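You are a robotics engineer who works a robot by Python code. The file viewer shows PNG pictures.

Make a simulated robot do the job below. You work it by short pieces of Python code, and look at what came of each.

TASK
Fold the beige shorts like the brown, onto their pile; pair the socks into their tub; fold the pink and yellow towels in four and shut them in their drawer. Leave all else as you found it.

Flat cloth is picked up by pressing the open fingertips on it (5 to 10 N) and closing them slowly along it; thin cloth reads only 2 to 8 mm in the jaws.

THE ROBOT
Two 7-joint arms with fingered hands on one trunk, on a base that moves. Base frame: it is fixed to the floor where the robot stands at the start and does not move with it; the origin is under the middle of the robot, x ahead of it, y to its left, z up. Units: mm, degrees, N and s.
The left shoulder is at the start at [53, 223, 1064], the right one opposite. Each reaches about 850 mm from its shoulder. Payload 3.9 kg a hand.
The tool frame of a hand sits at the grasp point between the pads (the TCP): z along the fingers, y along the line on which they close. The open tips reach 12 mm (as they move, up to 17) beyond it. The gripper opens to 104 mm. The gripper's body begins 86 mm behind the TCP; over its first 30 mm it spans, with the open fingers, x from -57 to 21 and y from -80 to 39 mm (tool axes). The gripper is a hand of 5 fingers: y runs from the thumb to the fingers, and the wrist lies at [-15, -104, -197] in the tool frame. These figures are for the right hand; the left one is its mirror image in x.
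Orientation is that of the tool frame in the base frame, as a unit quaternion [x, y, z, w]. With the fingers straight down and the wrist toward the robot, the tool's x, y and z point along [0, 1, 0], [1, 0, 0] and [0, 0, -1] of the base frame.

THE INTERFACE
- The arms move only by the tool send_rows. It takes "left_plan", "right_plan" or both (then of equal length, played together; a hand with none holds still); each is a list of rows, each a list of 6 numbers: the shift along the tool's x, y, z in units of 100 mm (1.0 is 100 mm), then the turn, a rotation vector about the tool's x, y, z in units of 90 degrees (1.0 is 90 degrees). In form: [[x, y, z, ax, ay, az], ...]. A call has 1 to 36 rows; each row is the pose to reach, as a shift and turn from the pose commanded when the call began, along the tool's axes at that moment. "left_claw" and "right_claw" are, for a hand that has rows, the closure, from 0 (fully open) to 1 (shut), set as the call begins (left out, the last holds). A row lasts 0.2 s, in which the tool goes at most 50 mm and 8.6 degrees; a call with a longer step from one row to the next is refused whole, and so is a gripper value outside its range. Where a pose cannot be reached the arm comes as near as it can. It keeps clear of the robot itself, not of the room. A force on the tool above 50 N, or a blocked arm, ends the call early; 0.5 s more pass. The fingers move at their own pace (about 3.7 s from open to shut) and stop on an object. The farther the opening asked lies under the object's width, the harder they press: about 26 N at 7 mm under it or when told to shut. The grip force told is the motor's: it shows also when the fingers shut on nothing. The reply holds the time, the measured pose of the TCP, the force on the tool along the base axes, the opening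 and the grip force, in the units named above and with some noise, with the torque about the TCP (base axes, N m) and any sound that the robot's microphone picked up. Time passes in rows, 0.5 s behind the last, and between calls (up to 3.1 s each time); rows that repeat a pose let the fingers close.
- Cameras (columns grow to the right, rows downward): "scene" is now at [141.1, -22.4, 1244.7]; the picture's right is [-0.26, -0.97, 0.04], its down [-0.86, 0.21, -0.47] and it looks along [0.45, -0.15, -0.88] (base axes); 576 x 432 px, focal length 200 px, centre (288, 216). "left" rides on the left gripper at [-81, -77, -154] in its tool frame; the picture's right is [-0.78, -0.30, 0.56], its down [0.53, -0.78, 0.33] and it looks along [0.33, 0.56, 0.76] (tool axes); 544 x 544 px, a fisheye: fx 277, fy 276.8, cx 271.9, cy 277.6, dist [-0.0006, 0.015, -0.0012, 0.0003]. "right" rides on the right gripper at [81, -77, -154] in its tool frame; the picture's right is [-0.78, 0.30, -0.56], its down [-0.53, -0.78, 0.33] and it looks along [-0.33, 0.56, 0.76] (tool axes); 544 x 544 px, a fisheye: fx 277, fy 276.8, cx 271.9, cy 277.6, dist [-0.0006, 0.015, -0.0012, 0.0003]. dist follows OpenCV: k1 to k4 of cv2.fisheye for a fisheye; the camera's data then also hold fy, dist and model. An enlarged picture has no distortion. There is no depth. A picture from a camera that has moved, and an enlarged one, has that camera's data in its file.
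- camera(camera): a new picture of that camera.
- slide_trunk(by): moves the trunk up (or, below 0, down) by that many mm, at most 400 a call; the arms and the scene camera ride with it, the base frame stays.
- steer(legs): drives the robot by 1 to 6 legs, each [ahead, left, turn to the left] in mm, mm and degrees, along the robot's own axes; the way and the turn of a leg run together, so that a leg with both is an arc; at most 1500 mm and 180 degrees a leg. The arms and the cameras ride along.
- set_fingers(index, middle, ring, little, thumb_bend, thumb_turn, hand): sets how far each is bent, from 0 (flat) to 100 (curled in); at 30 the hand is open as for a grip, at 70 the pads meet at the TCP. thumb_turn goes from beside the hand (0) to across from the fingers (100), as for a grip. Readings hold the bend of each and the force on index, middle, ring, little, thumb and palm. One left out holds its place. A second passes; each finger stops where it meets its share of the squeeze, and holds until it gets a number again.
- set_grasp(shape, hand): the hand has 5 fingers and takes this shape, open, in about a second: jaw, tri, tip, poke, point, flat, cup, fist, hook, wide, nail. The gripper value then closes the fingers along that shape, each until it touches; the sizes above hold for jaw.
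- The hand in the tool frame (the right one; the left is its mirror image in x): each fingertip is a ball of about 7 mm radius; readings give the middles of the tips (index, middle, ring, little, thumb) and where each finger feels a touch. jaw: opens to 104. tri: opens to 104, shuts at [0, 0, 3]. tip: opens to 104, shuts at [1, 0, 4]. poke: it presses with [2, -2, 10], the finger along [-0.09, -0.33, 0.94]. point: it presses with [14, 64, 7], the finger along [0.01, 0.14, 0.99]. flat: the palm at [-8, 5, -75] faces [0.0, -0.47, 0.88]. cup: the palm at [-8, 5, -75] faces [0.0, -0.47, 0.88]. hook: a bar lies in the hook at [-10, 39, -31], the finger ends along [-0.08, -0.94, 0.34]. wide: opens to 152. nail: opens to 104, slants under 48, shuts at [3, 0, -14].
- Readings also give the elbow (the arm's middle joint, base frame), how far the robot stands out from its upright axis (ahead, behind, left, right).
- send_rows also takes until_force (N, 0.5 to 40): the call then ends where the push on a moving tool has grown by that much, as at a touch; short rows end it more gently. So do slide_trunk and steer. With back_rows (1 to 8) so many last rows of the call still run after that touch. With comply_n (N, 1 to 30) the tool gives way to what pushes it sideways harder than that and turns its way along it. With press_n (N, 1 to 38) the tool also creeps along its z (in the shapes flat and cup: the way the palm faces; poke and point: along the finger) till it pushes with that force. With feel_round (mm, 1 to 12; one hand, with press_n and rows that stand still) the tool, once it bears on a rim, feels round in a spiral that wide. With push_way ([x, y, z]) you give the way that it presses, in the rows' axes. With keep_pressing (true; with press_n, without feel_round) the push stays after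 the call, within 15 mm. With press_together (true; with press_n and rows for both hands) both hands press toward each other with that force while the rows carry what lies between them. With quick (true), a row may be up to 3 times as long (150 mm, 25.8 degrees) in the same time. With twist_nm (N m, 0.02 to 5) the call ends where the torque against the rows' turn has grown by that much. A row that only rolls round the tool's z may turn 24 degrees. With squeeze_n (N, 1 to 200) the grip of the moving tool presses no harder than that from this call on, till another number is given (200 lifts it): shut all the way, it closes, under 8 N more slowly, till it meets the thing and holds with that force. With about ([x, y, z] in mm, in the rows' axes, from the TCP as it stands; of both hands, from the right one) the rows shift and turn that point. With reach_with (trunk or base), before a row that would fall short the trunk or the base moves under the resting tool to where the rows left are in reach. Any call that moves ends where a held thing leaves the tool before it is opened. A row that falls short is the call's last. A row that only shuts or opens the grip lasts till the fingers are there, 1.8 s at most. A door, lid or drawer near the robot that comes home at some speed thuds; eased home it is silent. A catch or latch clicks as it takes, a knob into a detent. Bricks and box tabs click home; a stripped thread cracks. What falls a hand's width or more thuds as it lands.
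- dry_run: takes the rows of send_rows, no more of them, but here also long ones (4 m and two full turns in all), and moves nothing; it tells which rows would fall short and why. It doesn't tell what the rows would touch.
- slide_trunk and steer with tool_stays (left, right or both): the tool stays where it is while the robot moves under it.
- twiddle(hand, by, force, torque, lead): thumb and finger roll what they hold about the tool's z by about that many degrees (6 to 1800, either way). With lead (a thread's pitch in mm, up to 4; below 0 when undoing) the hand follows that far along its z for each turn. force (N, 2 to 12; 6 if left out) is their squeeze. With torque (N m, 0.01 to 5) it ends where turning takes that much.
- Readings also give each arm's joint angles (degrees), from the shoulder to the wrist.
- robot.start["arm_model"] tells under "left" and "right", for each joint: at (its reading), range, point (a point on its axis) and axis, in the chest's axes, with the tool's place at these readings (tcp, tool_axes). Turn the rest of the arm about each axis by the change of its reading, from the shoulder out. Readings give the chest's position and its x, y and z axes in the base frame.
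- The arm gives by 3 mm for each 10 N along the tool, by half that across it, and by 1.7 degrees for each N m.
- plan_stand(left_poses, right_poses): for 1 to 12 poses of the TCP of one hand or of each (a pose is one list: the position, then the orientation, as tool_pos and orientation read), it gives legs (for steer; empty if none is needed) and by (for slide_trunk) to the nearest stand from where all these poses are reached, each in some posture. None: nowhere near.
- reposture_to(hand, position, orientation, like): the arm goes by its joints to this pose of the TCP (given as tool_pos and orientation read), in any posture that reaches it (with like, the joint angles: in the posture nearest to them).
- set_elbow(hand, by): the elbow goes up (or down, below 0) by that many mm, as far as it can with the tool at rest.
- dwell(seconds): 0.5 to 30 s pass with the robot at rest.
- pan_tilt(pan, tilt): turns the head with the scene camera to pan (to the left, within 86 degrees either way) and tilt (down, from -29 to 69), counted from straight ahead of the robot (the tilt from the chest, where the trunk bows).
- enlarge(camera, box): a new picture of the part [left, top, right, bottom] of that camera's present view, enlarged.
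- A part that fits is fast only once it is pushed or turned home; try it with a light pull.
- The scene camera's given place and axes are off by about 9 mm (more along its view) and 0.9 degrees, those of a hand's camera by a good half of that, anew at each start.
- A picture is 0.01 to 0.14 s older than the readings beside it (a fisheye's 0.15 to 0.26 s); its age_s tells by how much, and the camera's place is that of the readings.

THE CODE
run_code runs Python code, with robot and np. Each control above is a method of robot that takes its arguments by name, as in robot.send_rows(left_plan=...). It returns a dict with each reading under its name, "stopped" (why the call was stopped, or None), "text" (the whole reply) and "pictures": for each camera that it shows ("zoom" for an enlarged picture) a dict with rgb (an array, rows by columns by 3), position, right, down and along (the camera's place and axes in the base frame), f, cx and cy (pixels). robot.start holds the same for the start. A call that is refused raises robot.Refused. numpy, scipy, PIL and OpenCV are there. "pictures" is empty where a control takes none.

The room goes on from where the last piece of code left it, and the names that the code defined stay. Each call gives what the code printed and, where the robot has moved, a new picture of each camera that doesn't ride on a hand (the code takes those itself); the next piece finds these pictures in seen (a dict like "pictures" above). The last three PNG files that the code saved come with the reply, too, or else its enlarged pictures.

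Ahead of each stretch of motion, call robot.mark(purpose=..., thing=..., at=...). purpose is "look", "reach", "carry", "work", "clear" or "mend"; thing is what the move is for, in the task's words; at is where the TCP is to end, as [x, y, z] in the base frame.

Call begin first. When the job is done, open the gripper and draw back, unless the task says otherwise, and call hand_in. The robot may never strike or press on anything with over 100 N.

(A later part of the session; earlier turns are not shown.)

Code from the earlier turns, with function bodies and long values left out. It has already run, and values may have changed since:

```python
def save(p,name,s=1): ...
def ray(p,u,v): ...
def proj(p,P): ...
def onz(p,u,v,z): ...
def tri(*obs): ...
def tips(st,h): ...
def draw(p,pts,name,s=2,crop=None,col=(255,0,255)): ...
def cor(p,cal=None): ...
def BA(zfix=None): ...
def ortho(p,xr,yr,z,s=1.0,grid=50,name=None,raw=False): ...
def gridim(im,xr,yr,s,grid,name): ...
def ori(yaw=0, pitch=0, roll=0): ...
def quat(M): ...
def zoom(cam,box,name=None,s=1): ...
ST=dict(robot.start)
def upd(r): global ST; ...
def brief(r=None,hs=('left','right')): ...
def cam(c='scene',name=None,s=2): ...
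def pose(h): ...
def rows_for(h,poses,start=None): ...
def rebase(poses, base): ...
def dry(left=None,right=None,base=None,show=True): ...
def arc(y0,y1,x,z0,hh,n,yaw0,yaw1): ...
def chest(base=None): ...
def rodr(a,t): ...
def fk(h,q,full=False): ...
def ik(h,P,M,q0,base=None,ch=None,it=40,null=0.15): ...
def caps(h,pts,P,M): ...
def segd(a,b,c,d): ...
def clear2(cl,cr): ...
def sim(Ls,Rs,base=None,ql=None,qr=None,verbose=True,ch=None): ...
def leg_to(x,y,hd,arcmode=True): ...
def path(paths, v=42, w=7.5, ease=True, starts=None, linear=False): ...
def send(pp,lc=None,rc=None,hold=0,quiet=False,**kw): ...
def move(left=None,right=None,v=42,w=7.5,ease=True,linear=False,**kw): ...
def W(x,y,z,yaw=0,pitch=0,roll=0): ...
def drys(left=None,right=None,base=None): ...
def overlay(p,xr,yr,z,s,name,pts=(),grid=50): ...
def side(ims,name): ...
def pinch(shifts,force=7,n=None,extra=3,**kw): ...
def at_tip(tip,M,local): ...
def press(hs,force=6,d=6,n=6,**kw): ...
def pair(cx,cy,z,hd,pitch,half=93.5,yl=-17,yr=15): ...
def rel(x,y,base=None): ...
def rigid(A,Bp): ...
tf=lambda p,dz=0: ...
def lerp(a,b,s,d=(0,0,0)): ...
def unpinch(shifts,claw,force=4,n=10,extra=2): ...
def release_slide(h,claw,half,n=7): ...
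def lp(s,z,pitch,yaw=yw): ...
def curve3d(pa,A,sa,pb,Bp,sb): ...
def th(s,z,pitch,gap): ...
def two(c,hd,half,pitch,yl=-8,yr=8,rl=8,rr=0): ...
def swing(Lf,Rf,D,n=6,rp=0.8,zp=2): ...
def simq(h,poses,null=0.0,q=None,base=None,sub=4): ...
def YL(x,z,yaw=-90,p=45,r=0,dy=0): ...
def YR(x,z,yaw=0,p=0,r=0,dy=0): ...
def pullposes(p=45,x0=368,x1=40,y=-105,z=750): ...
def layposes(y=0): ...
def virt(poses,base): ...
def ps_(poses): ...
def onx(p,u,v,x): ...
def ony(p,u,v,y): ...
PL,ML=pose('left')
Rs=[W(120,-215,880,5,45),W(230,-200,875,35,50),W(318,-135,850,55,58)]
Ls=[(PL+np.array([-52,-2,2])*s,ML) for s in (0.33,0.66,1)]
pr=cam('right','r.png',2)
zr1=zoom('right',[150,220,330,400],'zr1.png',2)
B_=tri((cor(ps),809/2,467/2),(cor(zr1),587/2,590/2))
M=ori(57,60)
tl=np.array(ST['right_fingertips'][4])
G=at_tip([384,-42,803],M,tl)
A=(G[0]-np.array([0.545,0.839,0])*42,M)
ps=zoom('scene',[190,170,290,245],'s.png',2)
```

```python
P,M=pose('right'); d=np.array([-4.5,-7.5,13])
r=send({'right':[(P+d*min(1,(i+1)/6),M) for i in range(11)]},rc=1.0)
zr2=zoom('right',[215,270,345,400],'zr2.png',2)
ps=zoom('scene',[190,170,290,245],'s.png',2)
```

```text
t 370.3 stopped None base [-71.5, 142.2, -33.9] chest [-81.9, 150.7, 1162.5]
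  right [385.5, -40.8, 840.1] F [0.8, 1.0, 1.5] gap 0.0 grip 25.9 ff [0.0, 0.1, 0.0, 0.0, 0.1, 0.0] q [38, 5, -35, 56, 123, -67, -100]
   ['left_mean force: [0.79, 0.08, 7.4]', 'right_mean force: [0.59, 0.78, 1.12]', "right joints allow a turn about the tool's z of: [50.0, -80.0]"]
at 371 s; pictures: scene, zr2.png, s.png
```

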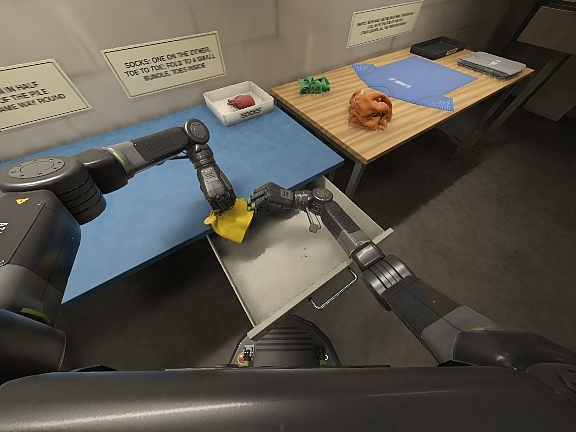

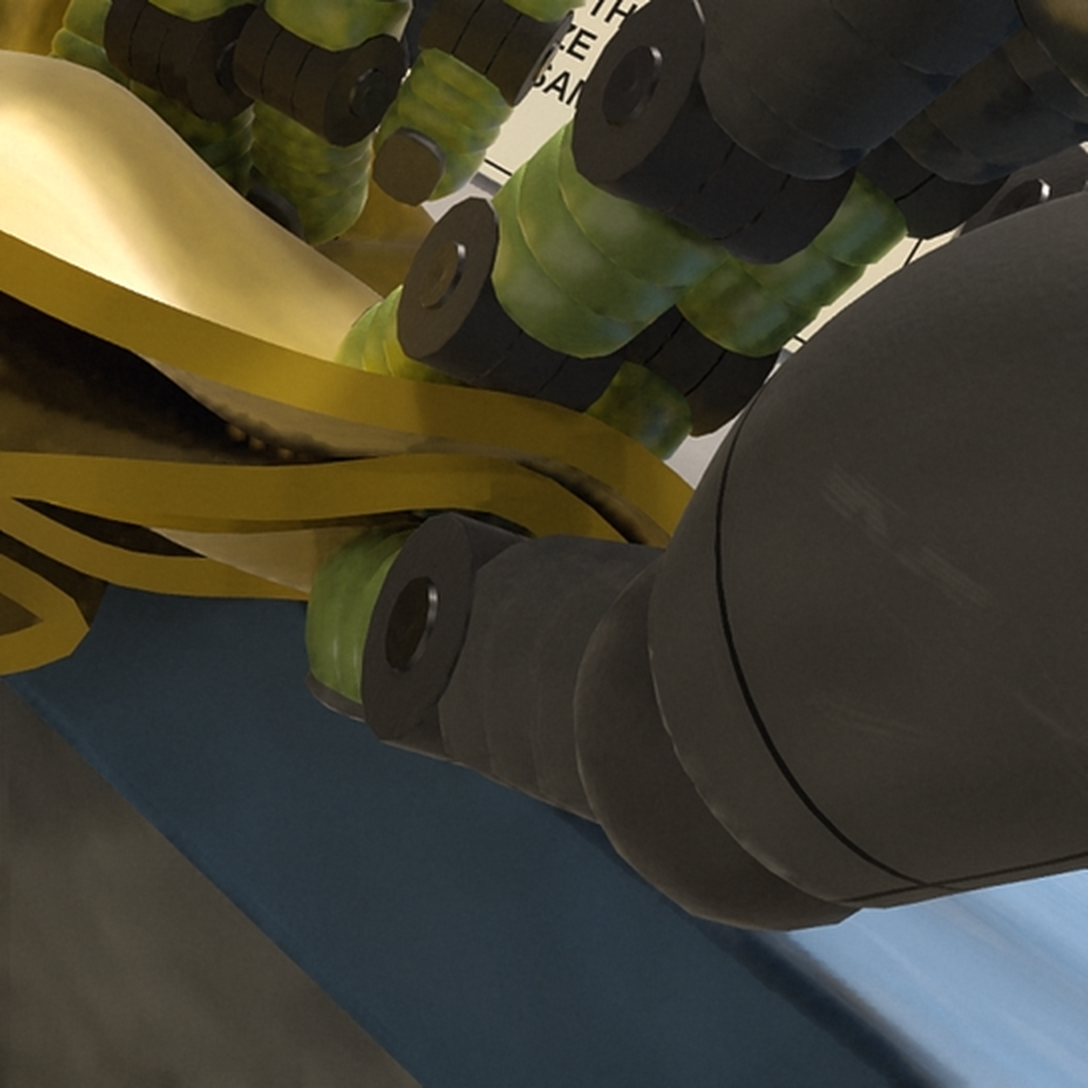

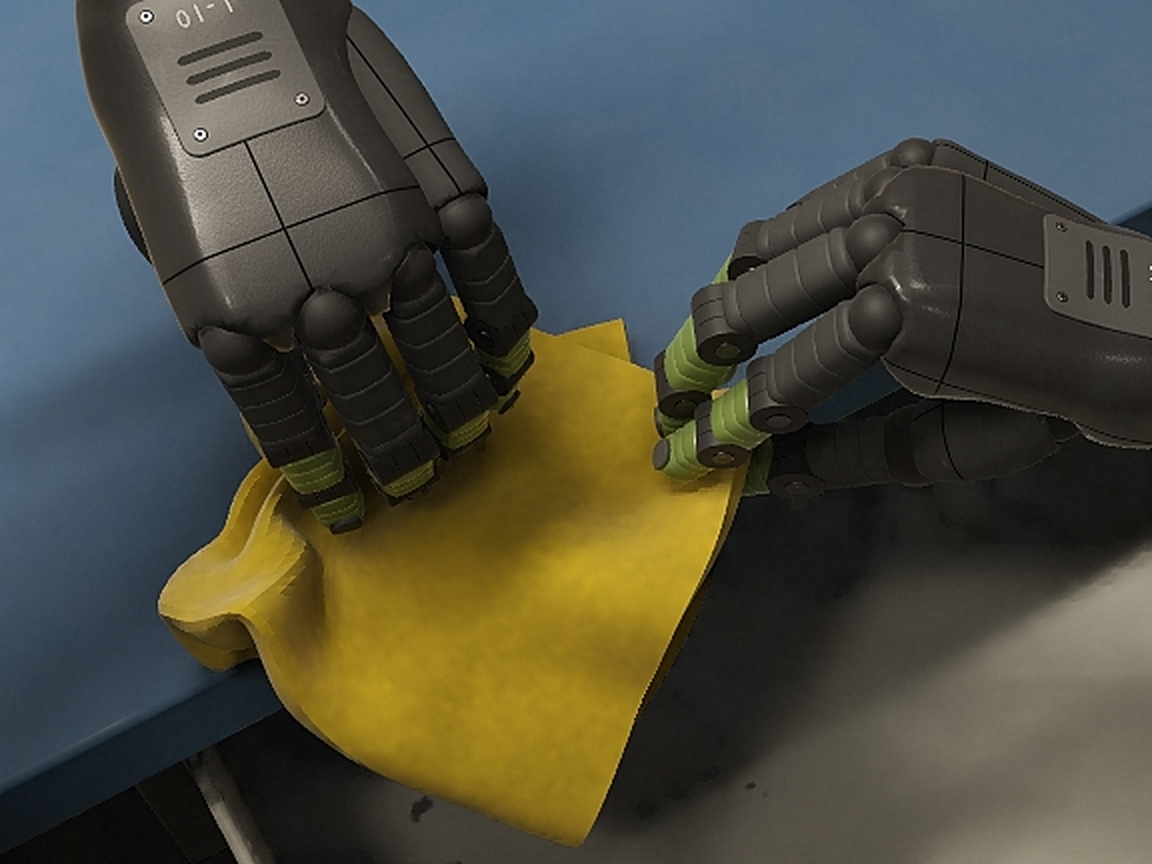

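```python
PL,ML=pose('left'); PR,MR=pose('right')
Ls=[(np.array([442,50,852.]),ML),(np.array([462,50,852.]),ML)]
Rs=[W(386,-28,841,44,60),W(388,-14,842,31,60)]
print(sim(Ls,Rs)); drys(Ls,Rs)
robot.mark(purpose='mend',thing='yellow towel: square its end to the table edge',at=Rs[-1][0].round().tolist())
r=move(left=Ls,right=Rs,v=12,w=5)
ps=zoom('scene',[170,160,290,250],'s.png',2)
pr=cam('right','r.png',2)
```

```text
0 l e0 q[73, 25, -72, 48, 107, -114, -124] el[383, 257, 1065] r e0 q[24, 1, -23, 72, 106, -56, -93] el[-60, -128, 862]  clr 27
1 l e10 q[76, 22, -74, 38, 106, -114, -130] el[380, 235, 1074] r e0 q[15, 0, -26, 84, 101, -38, -91] el[-96, -100, 845]  clr 31
(np.float64(10.3), np.float64(1.0), np.float64(27.0))
every row is in reach
t 372.5 stopped None base [-71.5, 142.2, -33.9] chest [-82.9, 150.8, 1162.3]
  left [459.4, 49.3, 851.6] F [-3.7, 0.2, 5.7] gap 0.0 grip 25.8 ff [0.1, 0.0, 0.1, 0.0, 0.0, 0.0] q [82, 22, -96, 38, 124, -109, -133]
  right [388.7, -14.2, 842.3] F [0.8, 0.2, 2.0] gap 0.0 grip 26.1 ff [0.0, 0.1, 0.0, 0.1, 0.1, 0.0] q [19, 6, -35, 84, 113, -30, -96]
   ["left joints allow a turn about the tool's z of: [40.0, -110.0]", "right joints allow a turn about the tool's z of: [110.0, -310.0]"]
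at 373 s; pictures: scene, s.png, r.png
```

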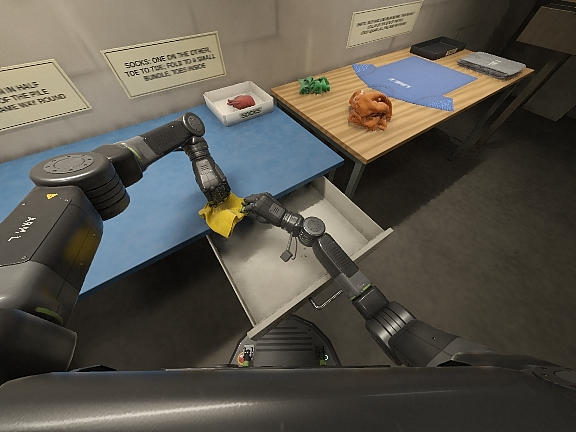

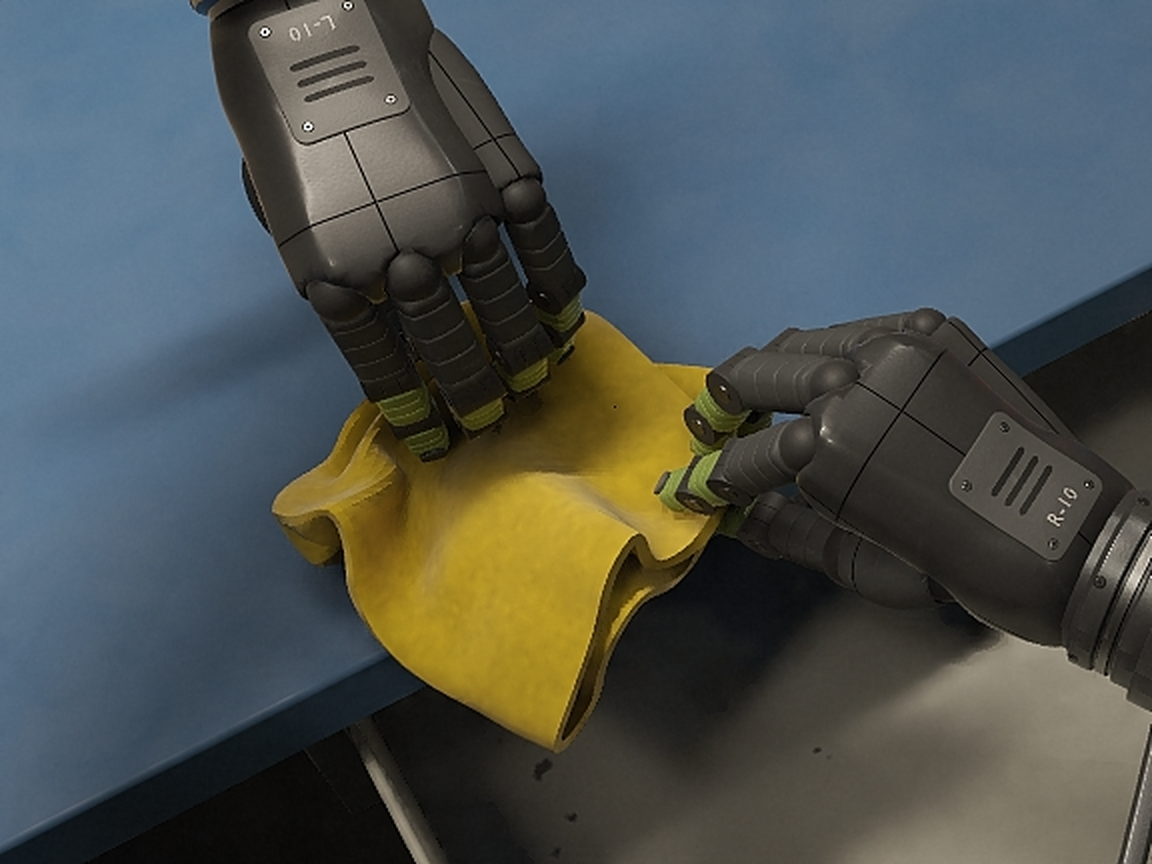

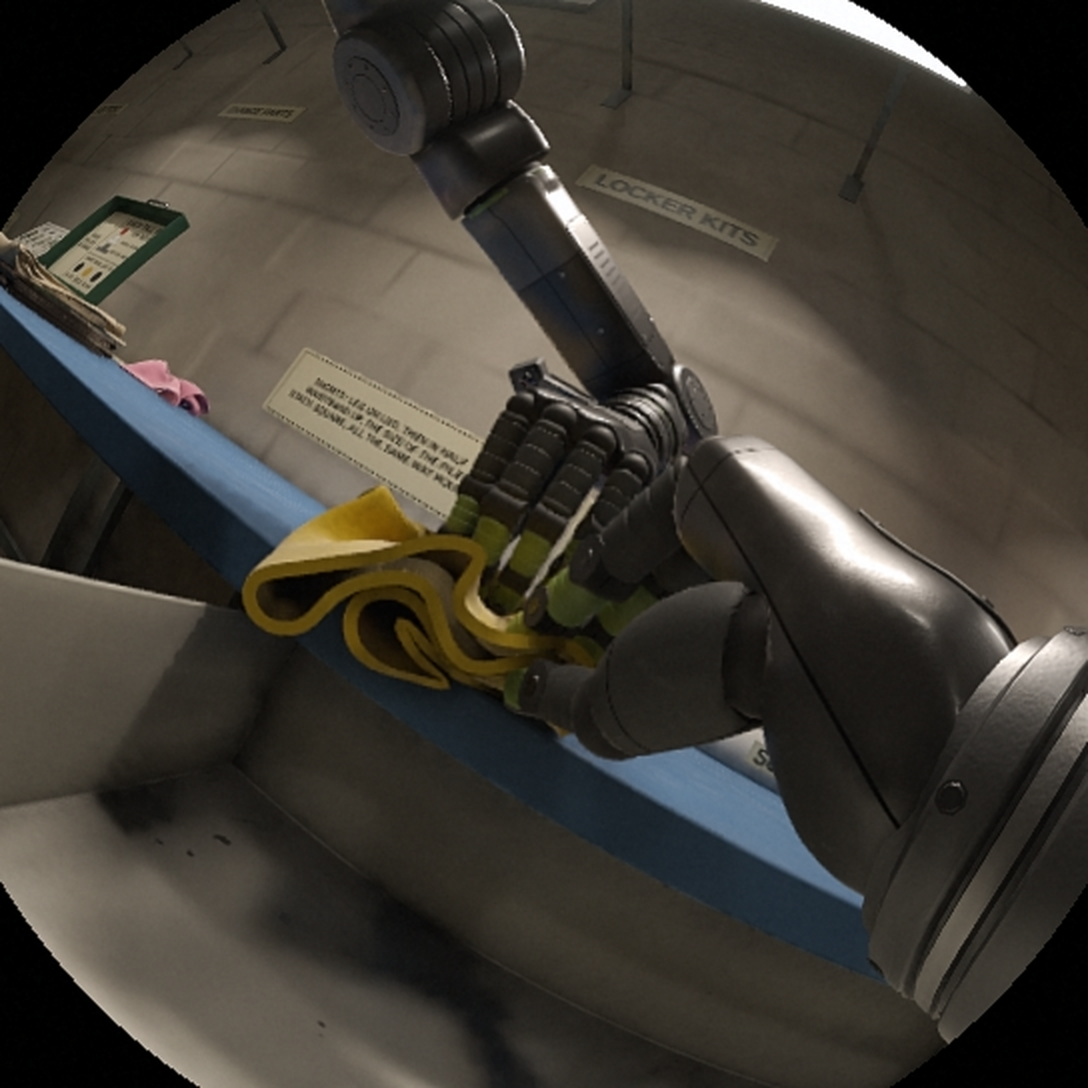

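```python
PL,ML=pose('left'); PR,MR=pose('right')
Ls=[W(455,55,905,-183,8),W(445,130,950,-135,12),W(410,200,930,-85,35),W(335,150,865,-42,58)]
simq('left',Ls,0.0); simq('left',Ls,0.05)
G=W(372,62,822,-25,62)
simq('left',Ls+[G],0.02)
print(sim(Ls+[G],[(PR,MR)]*5,verbose=False))
```

```text
l 0 [87, 28, -94, 49, 127, -109, -124] [397, 267, 1129]
l 0 [87, 63, -89, 84, 137, -79, -86] [369, 458, 1144]
l 29 [97, 100, -119, 116, 163, -31, -102] [222, 609, 1147]
l 367 [140, 146, -146, 143, 145, 1, -140] [41, 568, 953]
l 0 [81, 28, -79, 49, 116, -114, -121] [393, 267, 1104]
l 0 [69, 60, -62, 84, 126, -87, -80] [364, 453, 1096]
l 69 [77, 99, -102, 116, 163, -31, -109] [229, 605, 1165]
l 367 [140, 146, -146, 143, 123, 1, -117] [41, 569, 954]
l 0 [84, 28, -86, 49, 121, -112, -123] [395, 267, 1116]
l 0 [76, 62, -73, 84, 130, -83, -82] [367, 457, 1117]
l 52 [87, 99, -110, 116, 163, -31, -106] [226, 607, 1157]
l 367 [140, 146, -146, 143, 135, 1, -130] [41, 569, 954]
l 1042 [151, 146, -146, 143, 29, 83, -136] [76, 545, 926]
(np.float64(382.3), np.float64(1.0), np.float64(40.0))
at 373 s; pictures: none, as the robot has not moved
```

```python
for q0 in ([10,20,-20,100,0,-40,0],[10,0,-20,100,-60,-40,60],[10,40,-40,100,60,-30,-60],[10,20,-30,100,30,30,-30],[10,20,-30,100,110,30,-110]):
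    q,e,pts=ik('left',*G,q0,it=80,null=0.02); print(round(e),q.round(),pts[3].round())
Ls=[W(455,55,905,-183,8),W(440,90,930,-135,8),W(420,90,925,-80,12),W(385,95,895,-42,28),W(345,85,850,-27,52)]
simq('left',Ls+[G],0.0); simq('left',Ls+[G],0.05)
print(sim(Ls+[G],[(PR,MR)]*6))
```

```text
0 [-25. -20.   3. 113. -21.  16.   5.] [-94. 294. 879.]
0 [-15.  21. -31. 113. -98. -46. 104.] [ 68. 451. 861.]
0 [-25.  -5.  -9. 113.  41.  20. -50.] [-53. 365. 862.]
0 [-24.  -3. -10. 113.  46.  21. -54.] [-47. 372. 860.]
0 [-16.  19. -29. 113.  80.  44. -76.] [ 57. 446. 860.]
l 0 [87, 28, -94, 49, 127, -109, -124] [397, 267, 1129]
l 0 [87, 57, -91, 84, 132, -74, -82] [382, 427, 1141]
l 0 [93, 76, -103, 120, 86, -30, -3] [331, 520, 1156]
l 0 [64, 72, -97, 141, -11, -62, 93] [329, 513, 1101]
l 0 [41, 50, -104, 129, -58, -99, 104] [320, 436, 980]
l 0 [40, 43, -104, 113, -66, -100, 112] [314, 405, 955]
l 0 [81, 28, -79, 49, 116, -114, -121] [393, 267, 1104]
l 0 [70, 55, -64, 84, 120, -83, -76] [375, 423, 1088]
l 0 [57, 74, -62, 120, 83, -40, -5] [322, 523, 1107]
l 0 [26, 69, -55, 141, -7, -60, 77] [292, 530, 1042]
l 0 [0, 45, -57, 129, -69, -72, 91] [195, 497, 916]
l 0 [0, 36, -54, 113, -85, -68, 103] [173, 466, 886]
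0 l e8 q[80, 28, -76, 49, 114, -114, -121] el[392, 267, 1099] r e0 q[16, 1, -27, 83, 102, -38, -92] el[-96, -101, 845]  clr 50
1 l e0 q[63, 52, -54, 84, 114, -88, -73] el[371, 417, 1065] r e0 q[15, 0, -26, 83, 102, -38, -92] el[-96, -99, 845]  clr 89
2 l e0 q[46, 72, -49, 120, 81, -44, -6] el[318, 522, 1086] r e0 q[15, 0, -26, 83, 102, -38, -92] el[-96, -99, 845]  clr 90
3 l e0 q[11, 63, -38, 141, -4, -59, 67] el[265, 532, 1006] r e0 q[15, 0, -26, 83, 102, -38, -92] el[-96, -99, 845]  clr 79
4 l e0 q[-13, 36, -41, 129, -72, -58, 86] el[125, 500, 894] r e0 q[15, 0, -26, 83, 102, -38, -92] el[-96, -99, 845]  clr 66
5 l e0 q[-5, 32, -46, 113, -89, -61, 103] el[141, 466, 877] r e0 q[15, 0, -26, 83, 102, -38, -92] el[-96, -99, 845]  clr 40
(np.float64(7.6), np.float64(1.0), np.float64(40.0))
at 373 s; pictures: none, as the robot has not moved
```

```python
Ls=[W(455,52,900,-184,8),W(445,85,930,-135,8),W(430,85,925,-80,10),W(400,95,890,-42,28),W(330,100,848,-27,50)]
pp=path({'left':Ls},v=30,w=7.8); print(len(pp['left']))
op=[(PL+[0,0,2*i],ML) for i in range(1,7)]
pp=path({'left':Ls},v=30,w=7.8,starts={'left':op[-1]})
print(sim(pp['left'][::3],[(PR,MR)]*len(pp['left'][::3]),verbose=False))
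rr=dry(op+pp['left'],None,None,show=False); print(rr['text'][:400])
if 'every row' in rr['text']:
    robot.mark(purpose='reach',thing='folded corner of the yellow towel',at=[372,62,822])
    r=send({'left':op+pp['left']},lc=0.6)
    ps=zoom('scene',[170,160,290,250],'s.png',2)
    pr=cam('right','r.png',2); pl=cam('left','l.png',2)
```

```text
26
(np.float64(10.7), np.float64(1.0), np.float64(36.0))
every row is in reach
left fingertips at the last pose, as now bent (base frame): [[332.0, 92.0, 846.0], [336.0, 109.0, 843.0], [339.0, 126.0, 845.0], [343.0, 142.0, 856.0], [321.0, 96.0, 833.0]]
t 379.7 stopped None base [-71.5, 142.2, -33.9] chest [-83.0, 152.0, 1162.1]
  left [331.1, 99.8, 845.9] F [-0.1, 0.5, -0.2] gap 39.6 grip 0.1 ff [0.1, 0.0, 0.0, 0.0, 0.0, 0.0] q [40, 51, -106, 132, -60, -100, 104]
   ["left joints allow a turn about the tool's z of: [280.0, -120.0]"]
at 380 s; pictures: scene, s.png, r.png, l.png
```

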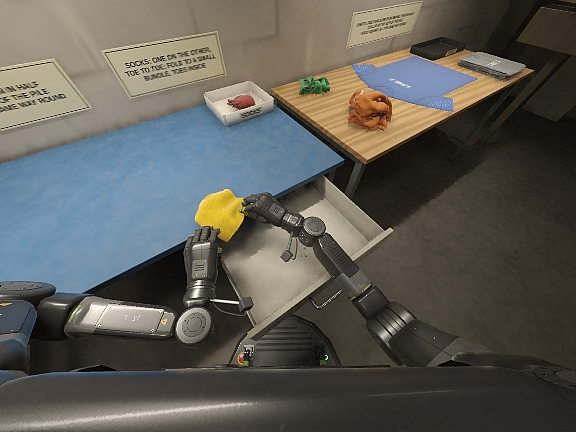

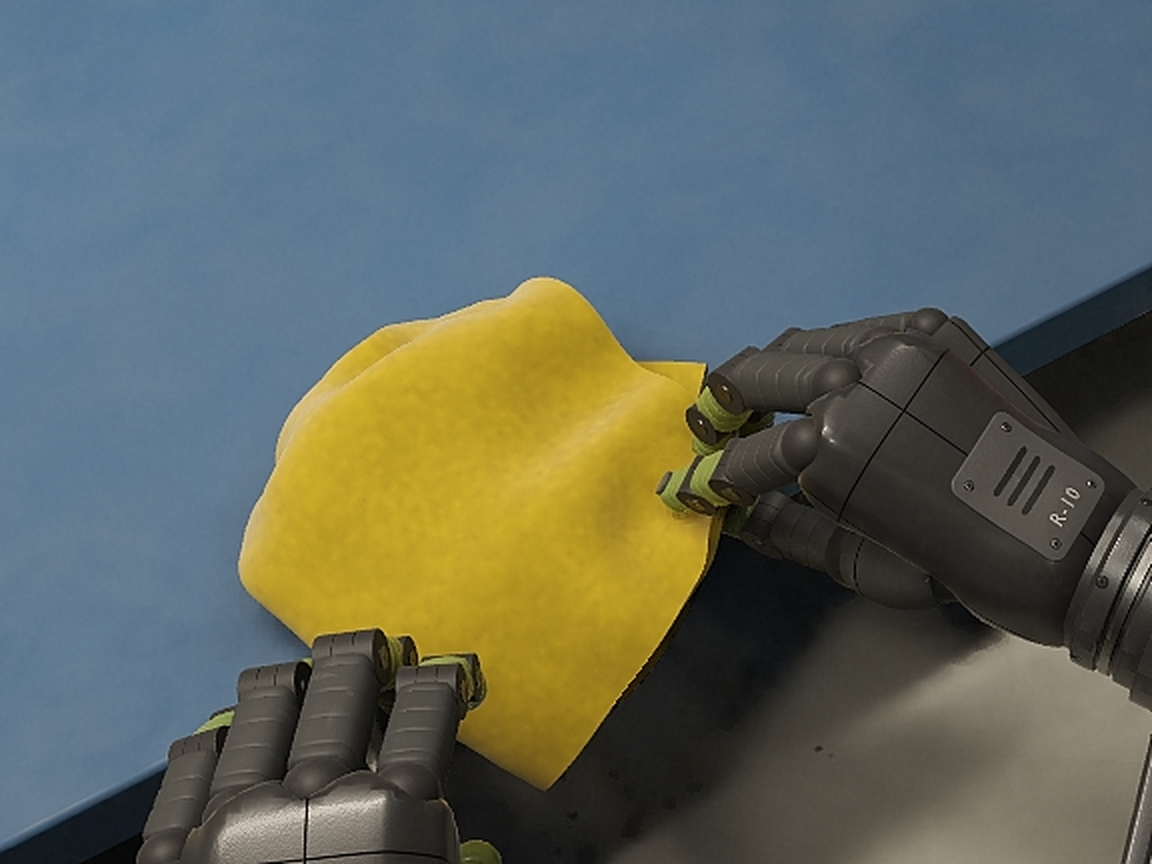

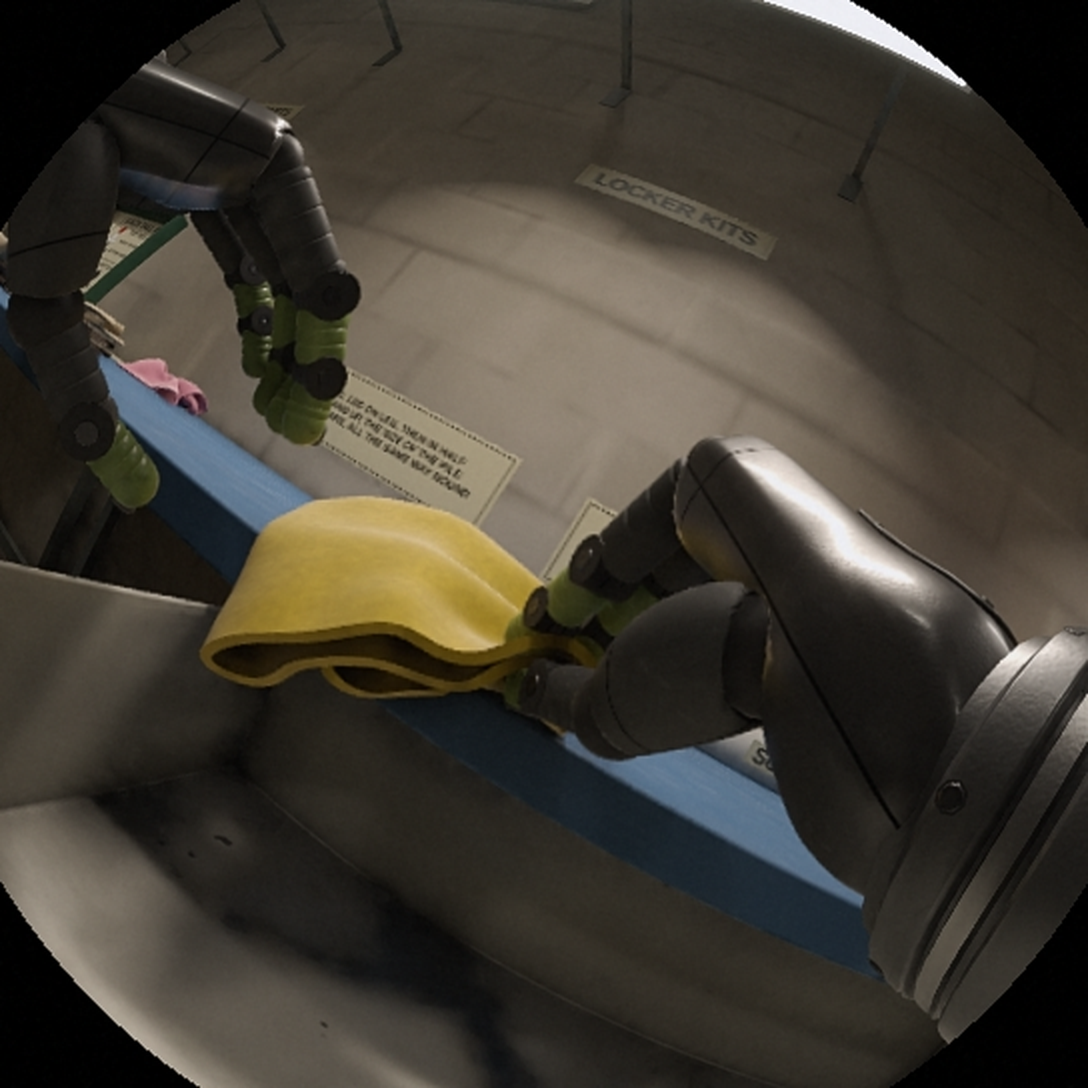

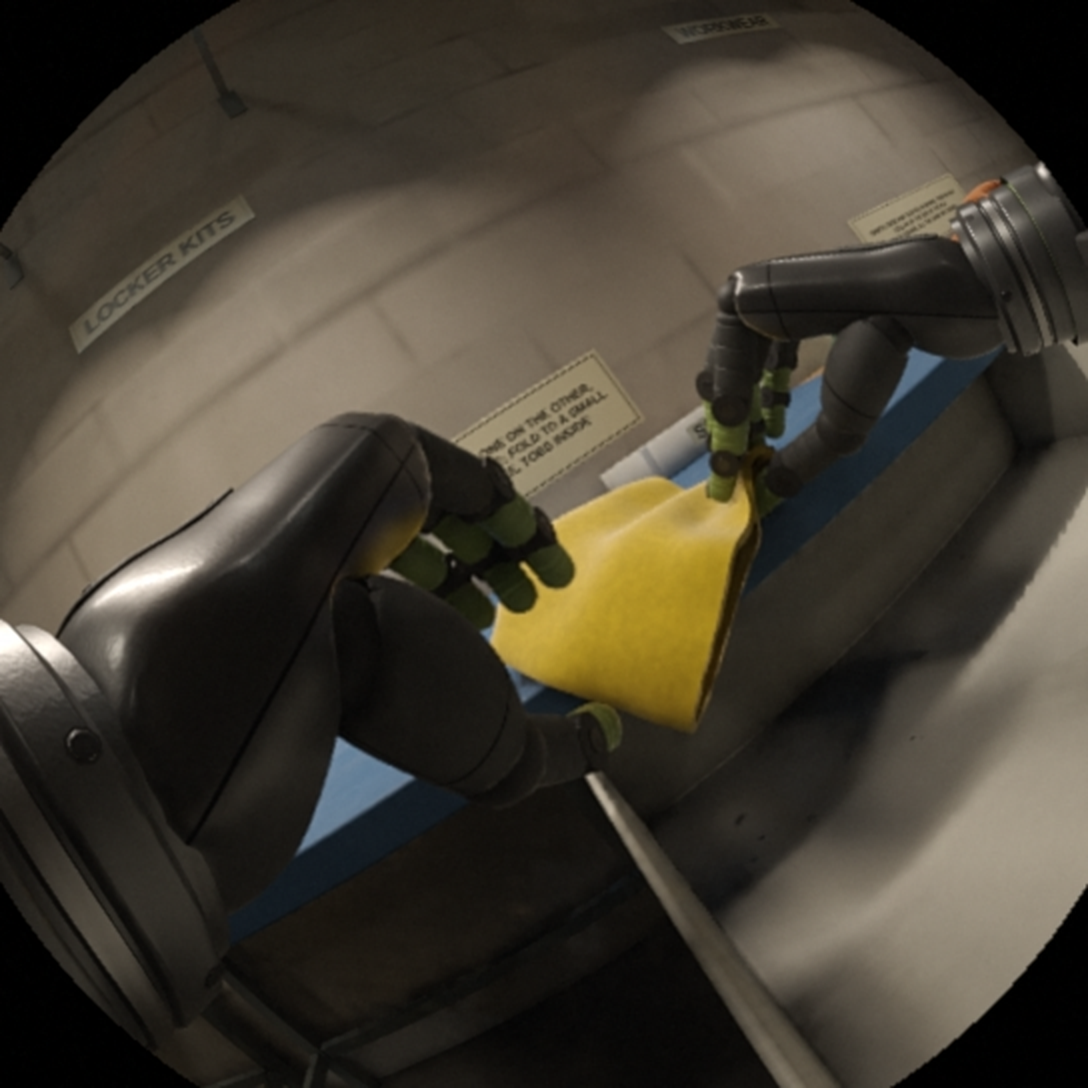

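```python
T_=tri((cor(ps),546/2,790/2),(cor(pr),203/2,657/2),(cor(pl),695/2,730/2)); print(T_)
print('side');_=curve3d(pl,[(650,719),(600,704),(550,686),(505,660)],2,pr,[(203,652),(225,610),(245,565),(262,535),(300,507)],2)
print('top edge');_=curve3d(pl,[(703,690),(715,640),(730,590),(742,540)],2,pr,[(205,650),(260,632),(330,625),(390,622),(430,645),(480,652),(520,640)],2)
print('low edge');_=curve3d(pl,[(710,700),(725,650),(742,600),(758,545)],2,pr,[(205,665),(245,686),(280,682),(320,666),(370,665),(420,682),(470,690),(510,668)],2)
print(tips(ST,'left').round(), pose('right')[0], pose('right')[1].round(2))
```

```text
(array([351.3,  77.6, 781.8]), [1.3, 2.8, 1.9])
side
(650, 719) (array([360.3,  87.3, 795.1]), [0.0, 0.0])
(600, 704) (array([373.5,  98.9, 808.2]), [0.0, 0.0])
(550, 686) (array([391.8, 110.9, 822. ]), [0.0, 0.0])
(505, 660) (array([418.1, 121.3, 836.9]), [1.4, 1.4])
top edge
(703, 690) (array([347.9,  66.1, 796.2]), [0.1, 0.1])
(715, 640) (array([347.7,  51.8, 808.9]), [0.1, 0.1])
(730, 590) (array([347.3,  36.4, 820.7]), [0.1, 0.1])
(742, 540) (array([364.1,  13.6, 828.4]), [0.0, 0.0])
low edge
(710, 700) (array([368.6,  61.5, 781.1]), [0.0, 0.0])
(725, 650) (array([361.4,  46.5, 797.5]), [0.1, 0.1])
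(742, 600) (array([358.4,  30.2, 810.6]), [0.0, 0.0])
(758, 545) (array([375.2,   3.3, 819.2]), [0.0, 0.0])
[[347.  86. 866.]
 [355. 100. 865.]
 [359. 117. 867.]
 [359. 134. 875.]
 [317. 107. 822.]] [387.7 -13.8 842.6] [[-0.51  0.43  0.75]
 [ 0.86  0.25  0.44]
 [ 0.    0.87 -0.5 ]]
at 380 s; pictures: none, as the robot has not moved
```

```python
Rs=[W(402,-14,850,25,58),W(420,-16,852,18,57)]
print(sim([pose('left')]*2,Rs))
robot.mark(purpose='mend',thing='yellow towel: square its end to the table edge',at=Rs[-1][0].round().tolist())
r=move(right=Rs,v=10,w=4)
ps=zoom('scene',[170,160,290,250],'s.png',2)
pr=cam('right','r.png',2); pl=cam('left','l.png',2)
```

```text
0 l e0 q[-3, 46, -57, 131, -70, -73, 91] el[188, 510, 921] r e0 q[17, 3, -33, 87, 97, -26, -84] el[-96, -114, 848]  clr 80
1 l e0 q[-13, 40, -45, 131, -72, -63, 88] el[139, 515, 907] r e0 q[21, 5, -42, 87, 91, -11, -74] el[-88, -133, 854]  clr 68
(np.float64(0.0), np.float64(12.7), np.float64(68.0))
t 381.1 stopped None base [-71.4, 142.2, -33.9] chest [-82.8, 152.0, 1162.1]
  right [419.8, -15.7, 851.9] F [-0.1, 0.1, 0.7] gap 0.0 grip 25.9 ff [0.1, 0.1, 0.0, 0.0, 0.0, 0.1] q [24, 9, -47, 87, 99, -6, -77]
   ["right joints allow a turn about the tool's z of: [80.0, -300.0]"]
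at 381 s; pictures: scene, s.png, r.png, l.png
```

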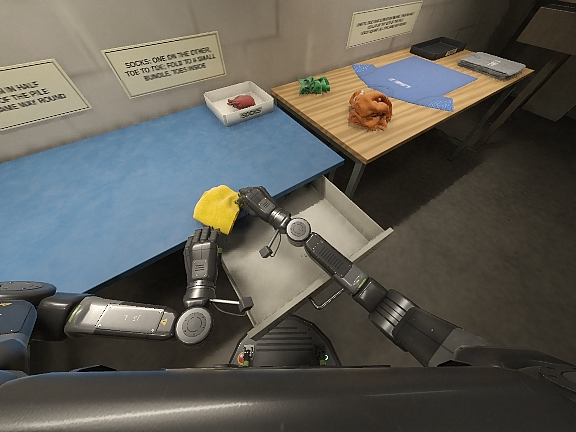

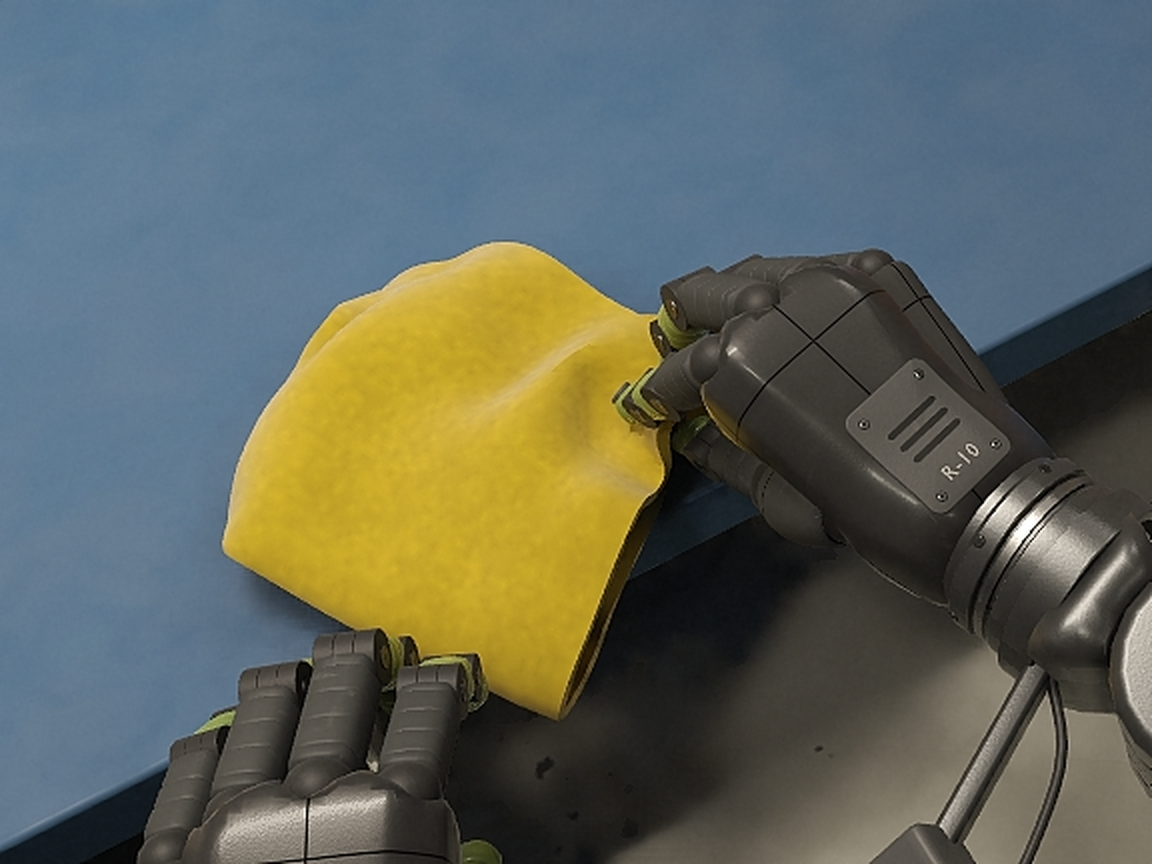

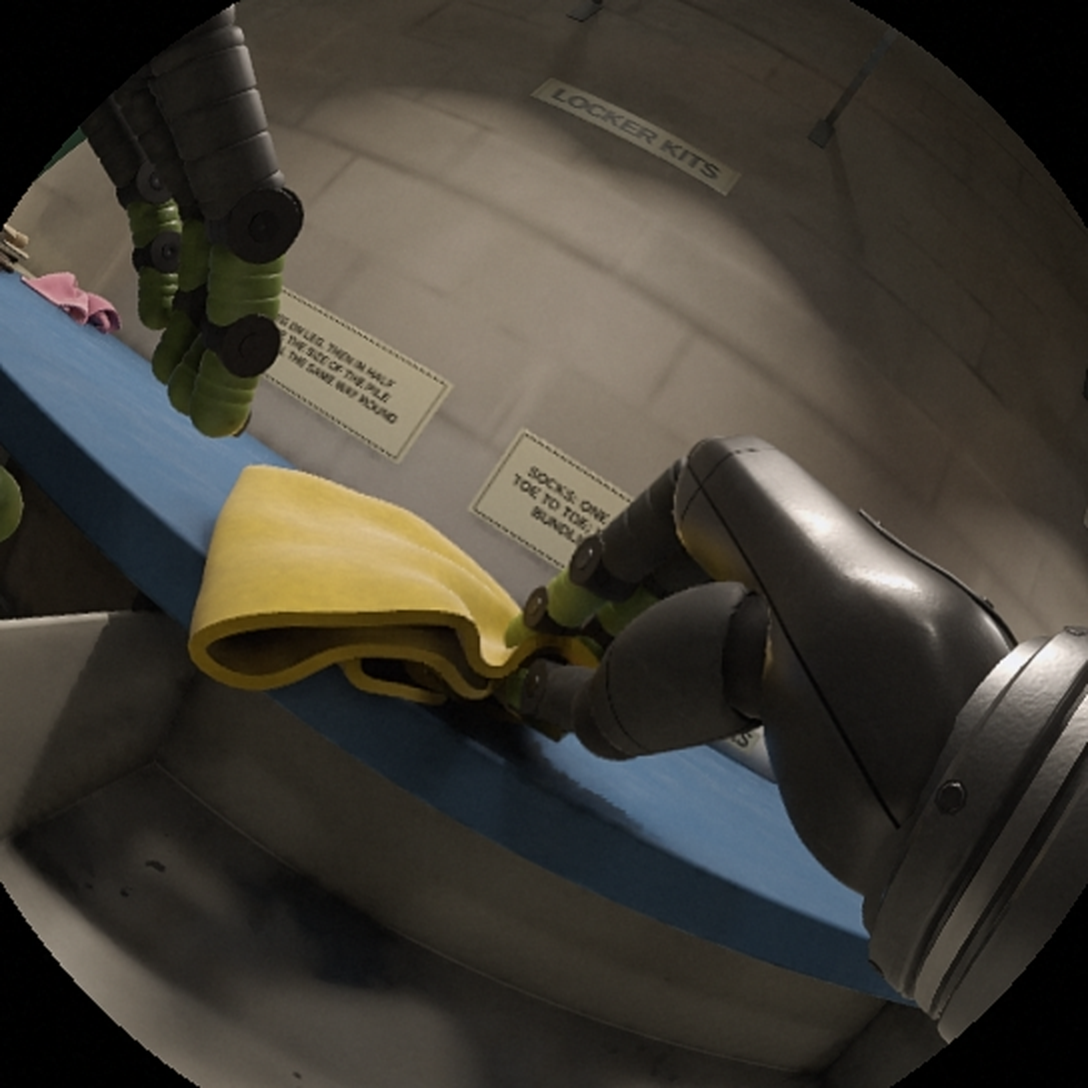

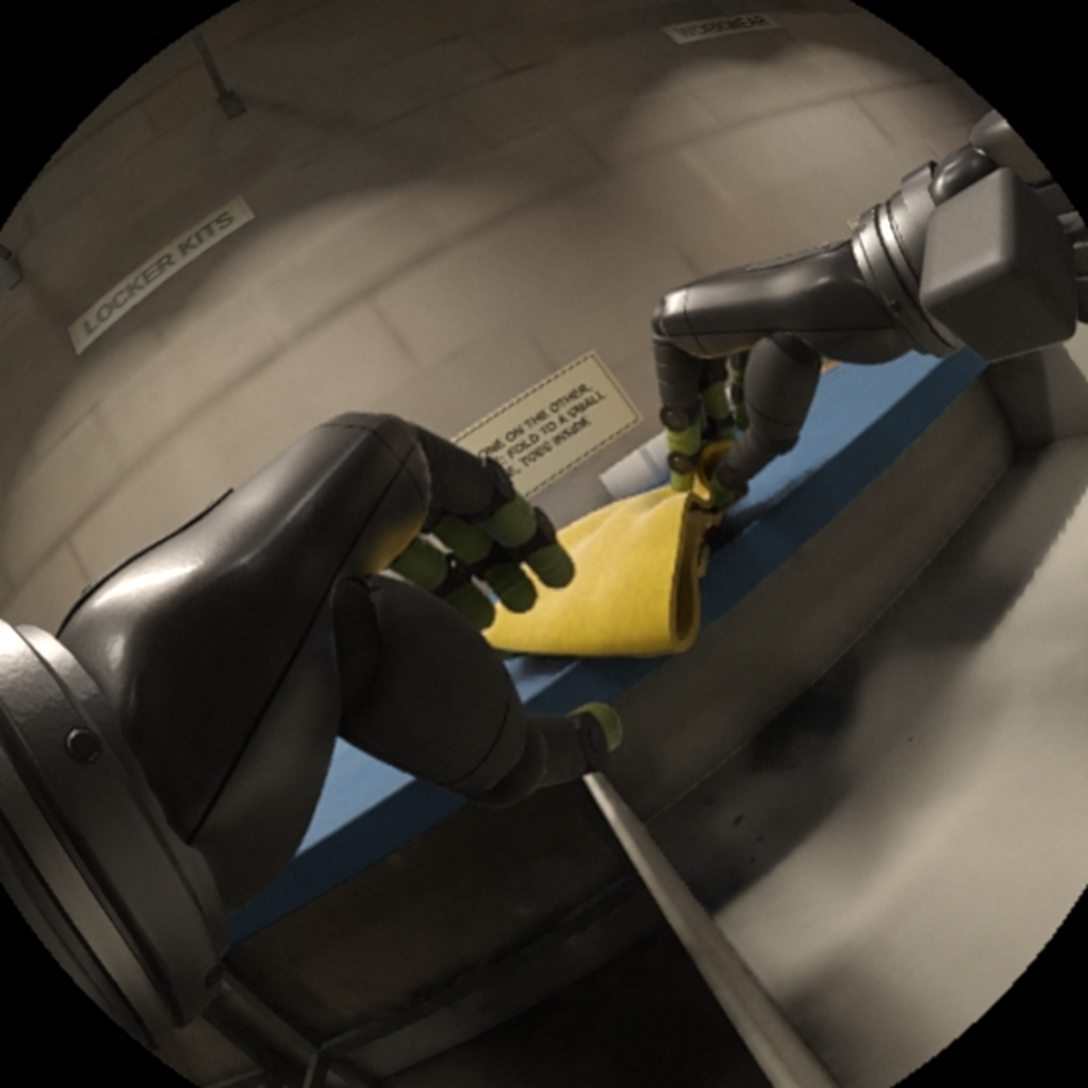

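```python
T_=tri((cor(ps),561/2,718/2),(cor(pr),192/2,650/2),(cor(pl),680/2,652/2)); print(T_)
print('side');_=curve3d(ps,[(500,694),(330,617),(228,555)],2,pr,[(192,645),(200,590),(212,540),(228,500),(245,470)],2)
print('top edge');_=curve3d(pl,[(672,620),(677,570),(685,520)],2,pr,[(197,635),(250,617),(330,613),(420,611),(465,618)],2)
print('low edge');_=curve3d(pl,[(697,630),(698,590),(702,540)],2,pr,[(205,675),(250,690),(300,677),(345,658),(400,652),(440,665)],2)
```

```text
(array([354.6,  64.1, 811.3]), [1.3, 1.7, 0.5])
side
(500, 694) (array([357.5,  76.6, 837.4]), [0.0, 0.0])
(330, 617) (array([414.4, 109.7, 836.7]), [0.0, 0.0])
(228, 555) (array([449.9, 128.6, 842.5]), [1.1, 1.1])
top edge
(672, 620) (array([356.8,  58.9, 823. ]), [0.0, 0.0])
(677, 570) (array([366.3,  43.4, 835.1]), [0.0, 0.0])
(685, 520) (array([377.3,  24.7, 847.4]), [0.0, 0.0])
low edge
(697, 630) (array([373.3,  48.3, 807.9]), [0.0, 0.0])
(698, 590) (array([374.1,  38.1, 821. ]), [0.0, 0.0])
(702, 540) (array([384.3,  20.5, 834.6]), [0.0, 0.0])
at 381 s; pictures: none, as the robot has not moved
```

```python
M=ori(-22,58); tl=np.array([0,-34,3.])
G=at_tip([377,60,795],M,tl); A=at_tip([338,77,795],M,tl); print(A[0],G[0])
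print(sim([A,G],[pose('right')]*2,ql=None)); drys([A,G],None)
robot.mark(purpose='reach',thing='folded corner of the yellow towel',at=G[0].round().tolist())
r=move(left=[A,G],v=14,lc=0.47)
print(tips(ST,'left').round())
pr=zoom('right',[30,200,230,400],'r.png',2); pl=zoom('left',[220,240,380,400],'l.png',2)
```

```text
[352.34641842  71.20367071 825.42339306] [391.34641842  54.20367071 825.42339306]
0 l e0 q[-1, 36, -56, 118, -81, -73, 96] el[167, 468, 884] r e0 q[21, 5, -41, 87, 92, -11, -75] el[-88, -131, 854]  clr 35
1 l e0 q[-3, 30, -44, 114, -80, -61, 95] el[146, 450, 869] r e0 q[20, 5, -41, 87, 91, -12, -75] el[-88, -131, 854]  clr -1
(np.float64(0.0), np.float64(26.2), np.float64(-1.0))
every row is in reach
t 383.2 stopped None base [-71.5, 142.2, -33.9] chest [-82.8, 151.7, 1162.2]
  left [391.3, 54.4, 825.8] F [-0.9, 0.6, -0.1] gap 53.0 grip 0.1 ff [0.1, 0.0, 0.1, 0.1, 0.1, 0.0] q [36, 43, -94, 114, -61, -96, 106]
   ["left joints allow a turn about the tool's z of: [290.0, -140.0]"]
[[410.  40. 853.]
 [415.  56. 853.]
 [419.  72. 856.]
 [416.  91. 865.]
 [377.  61. 795.]]
at 383 s; pictures: scene, r.png, l.png
```

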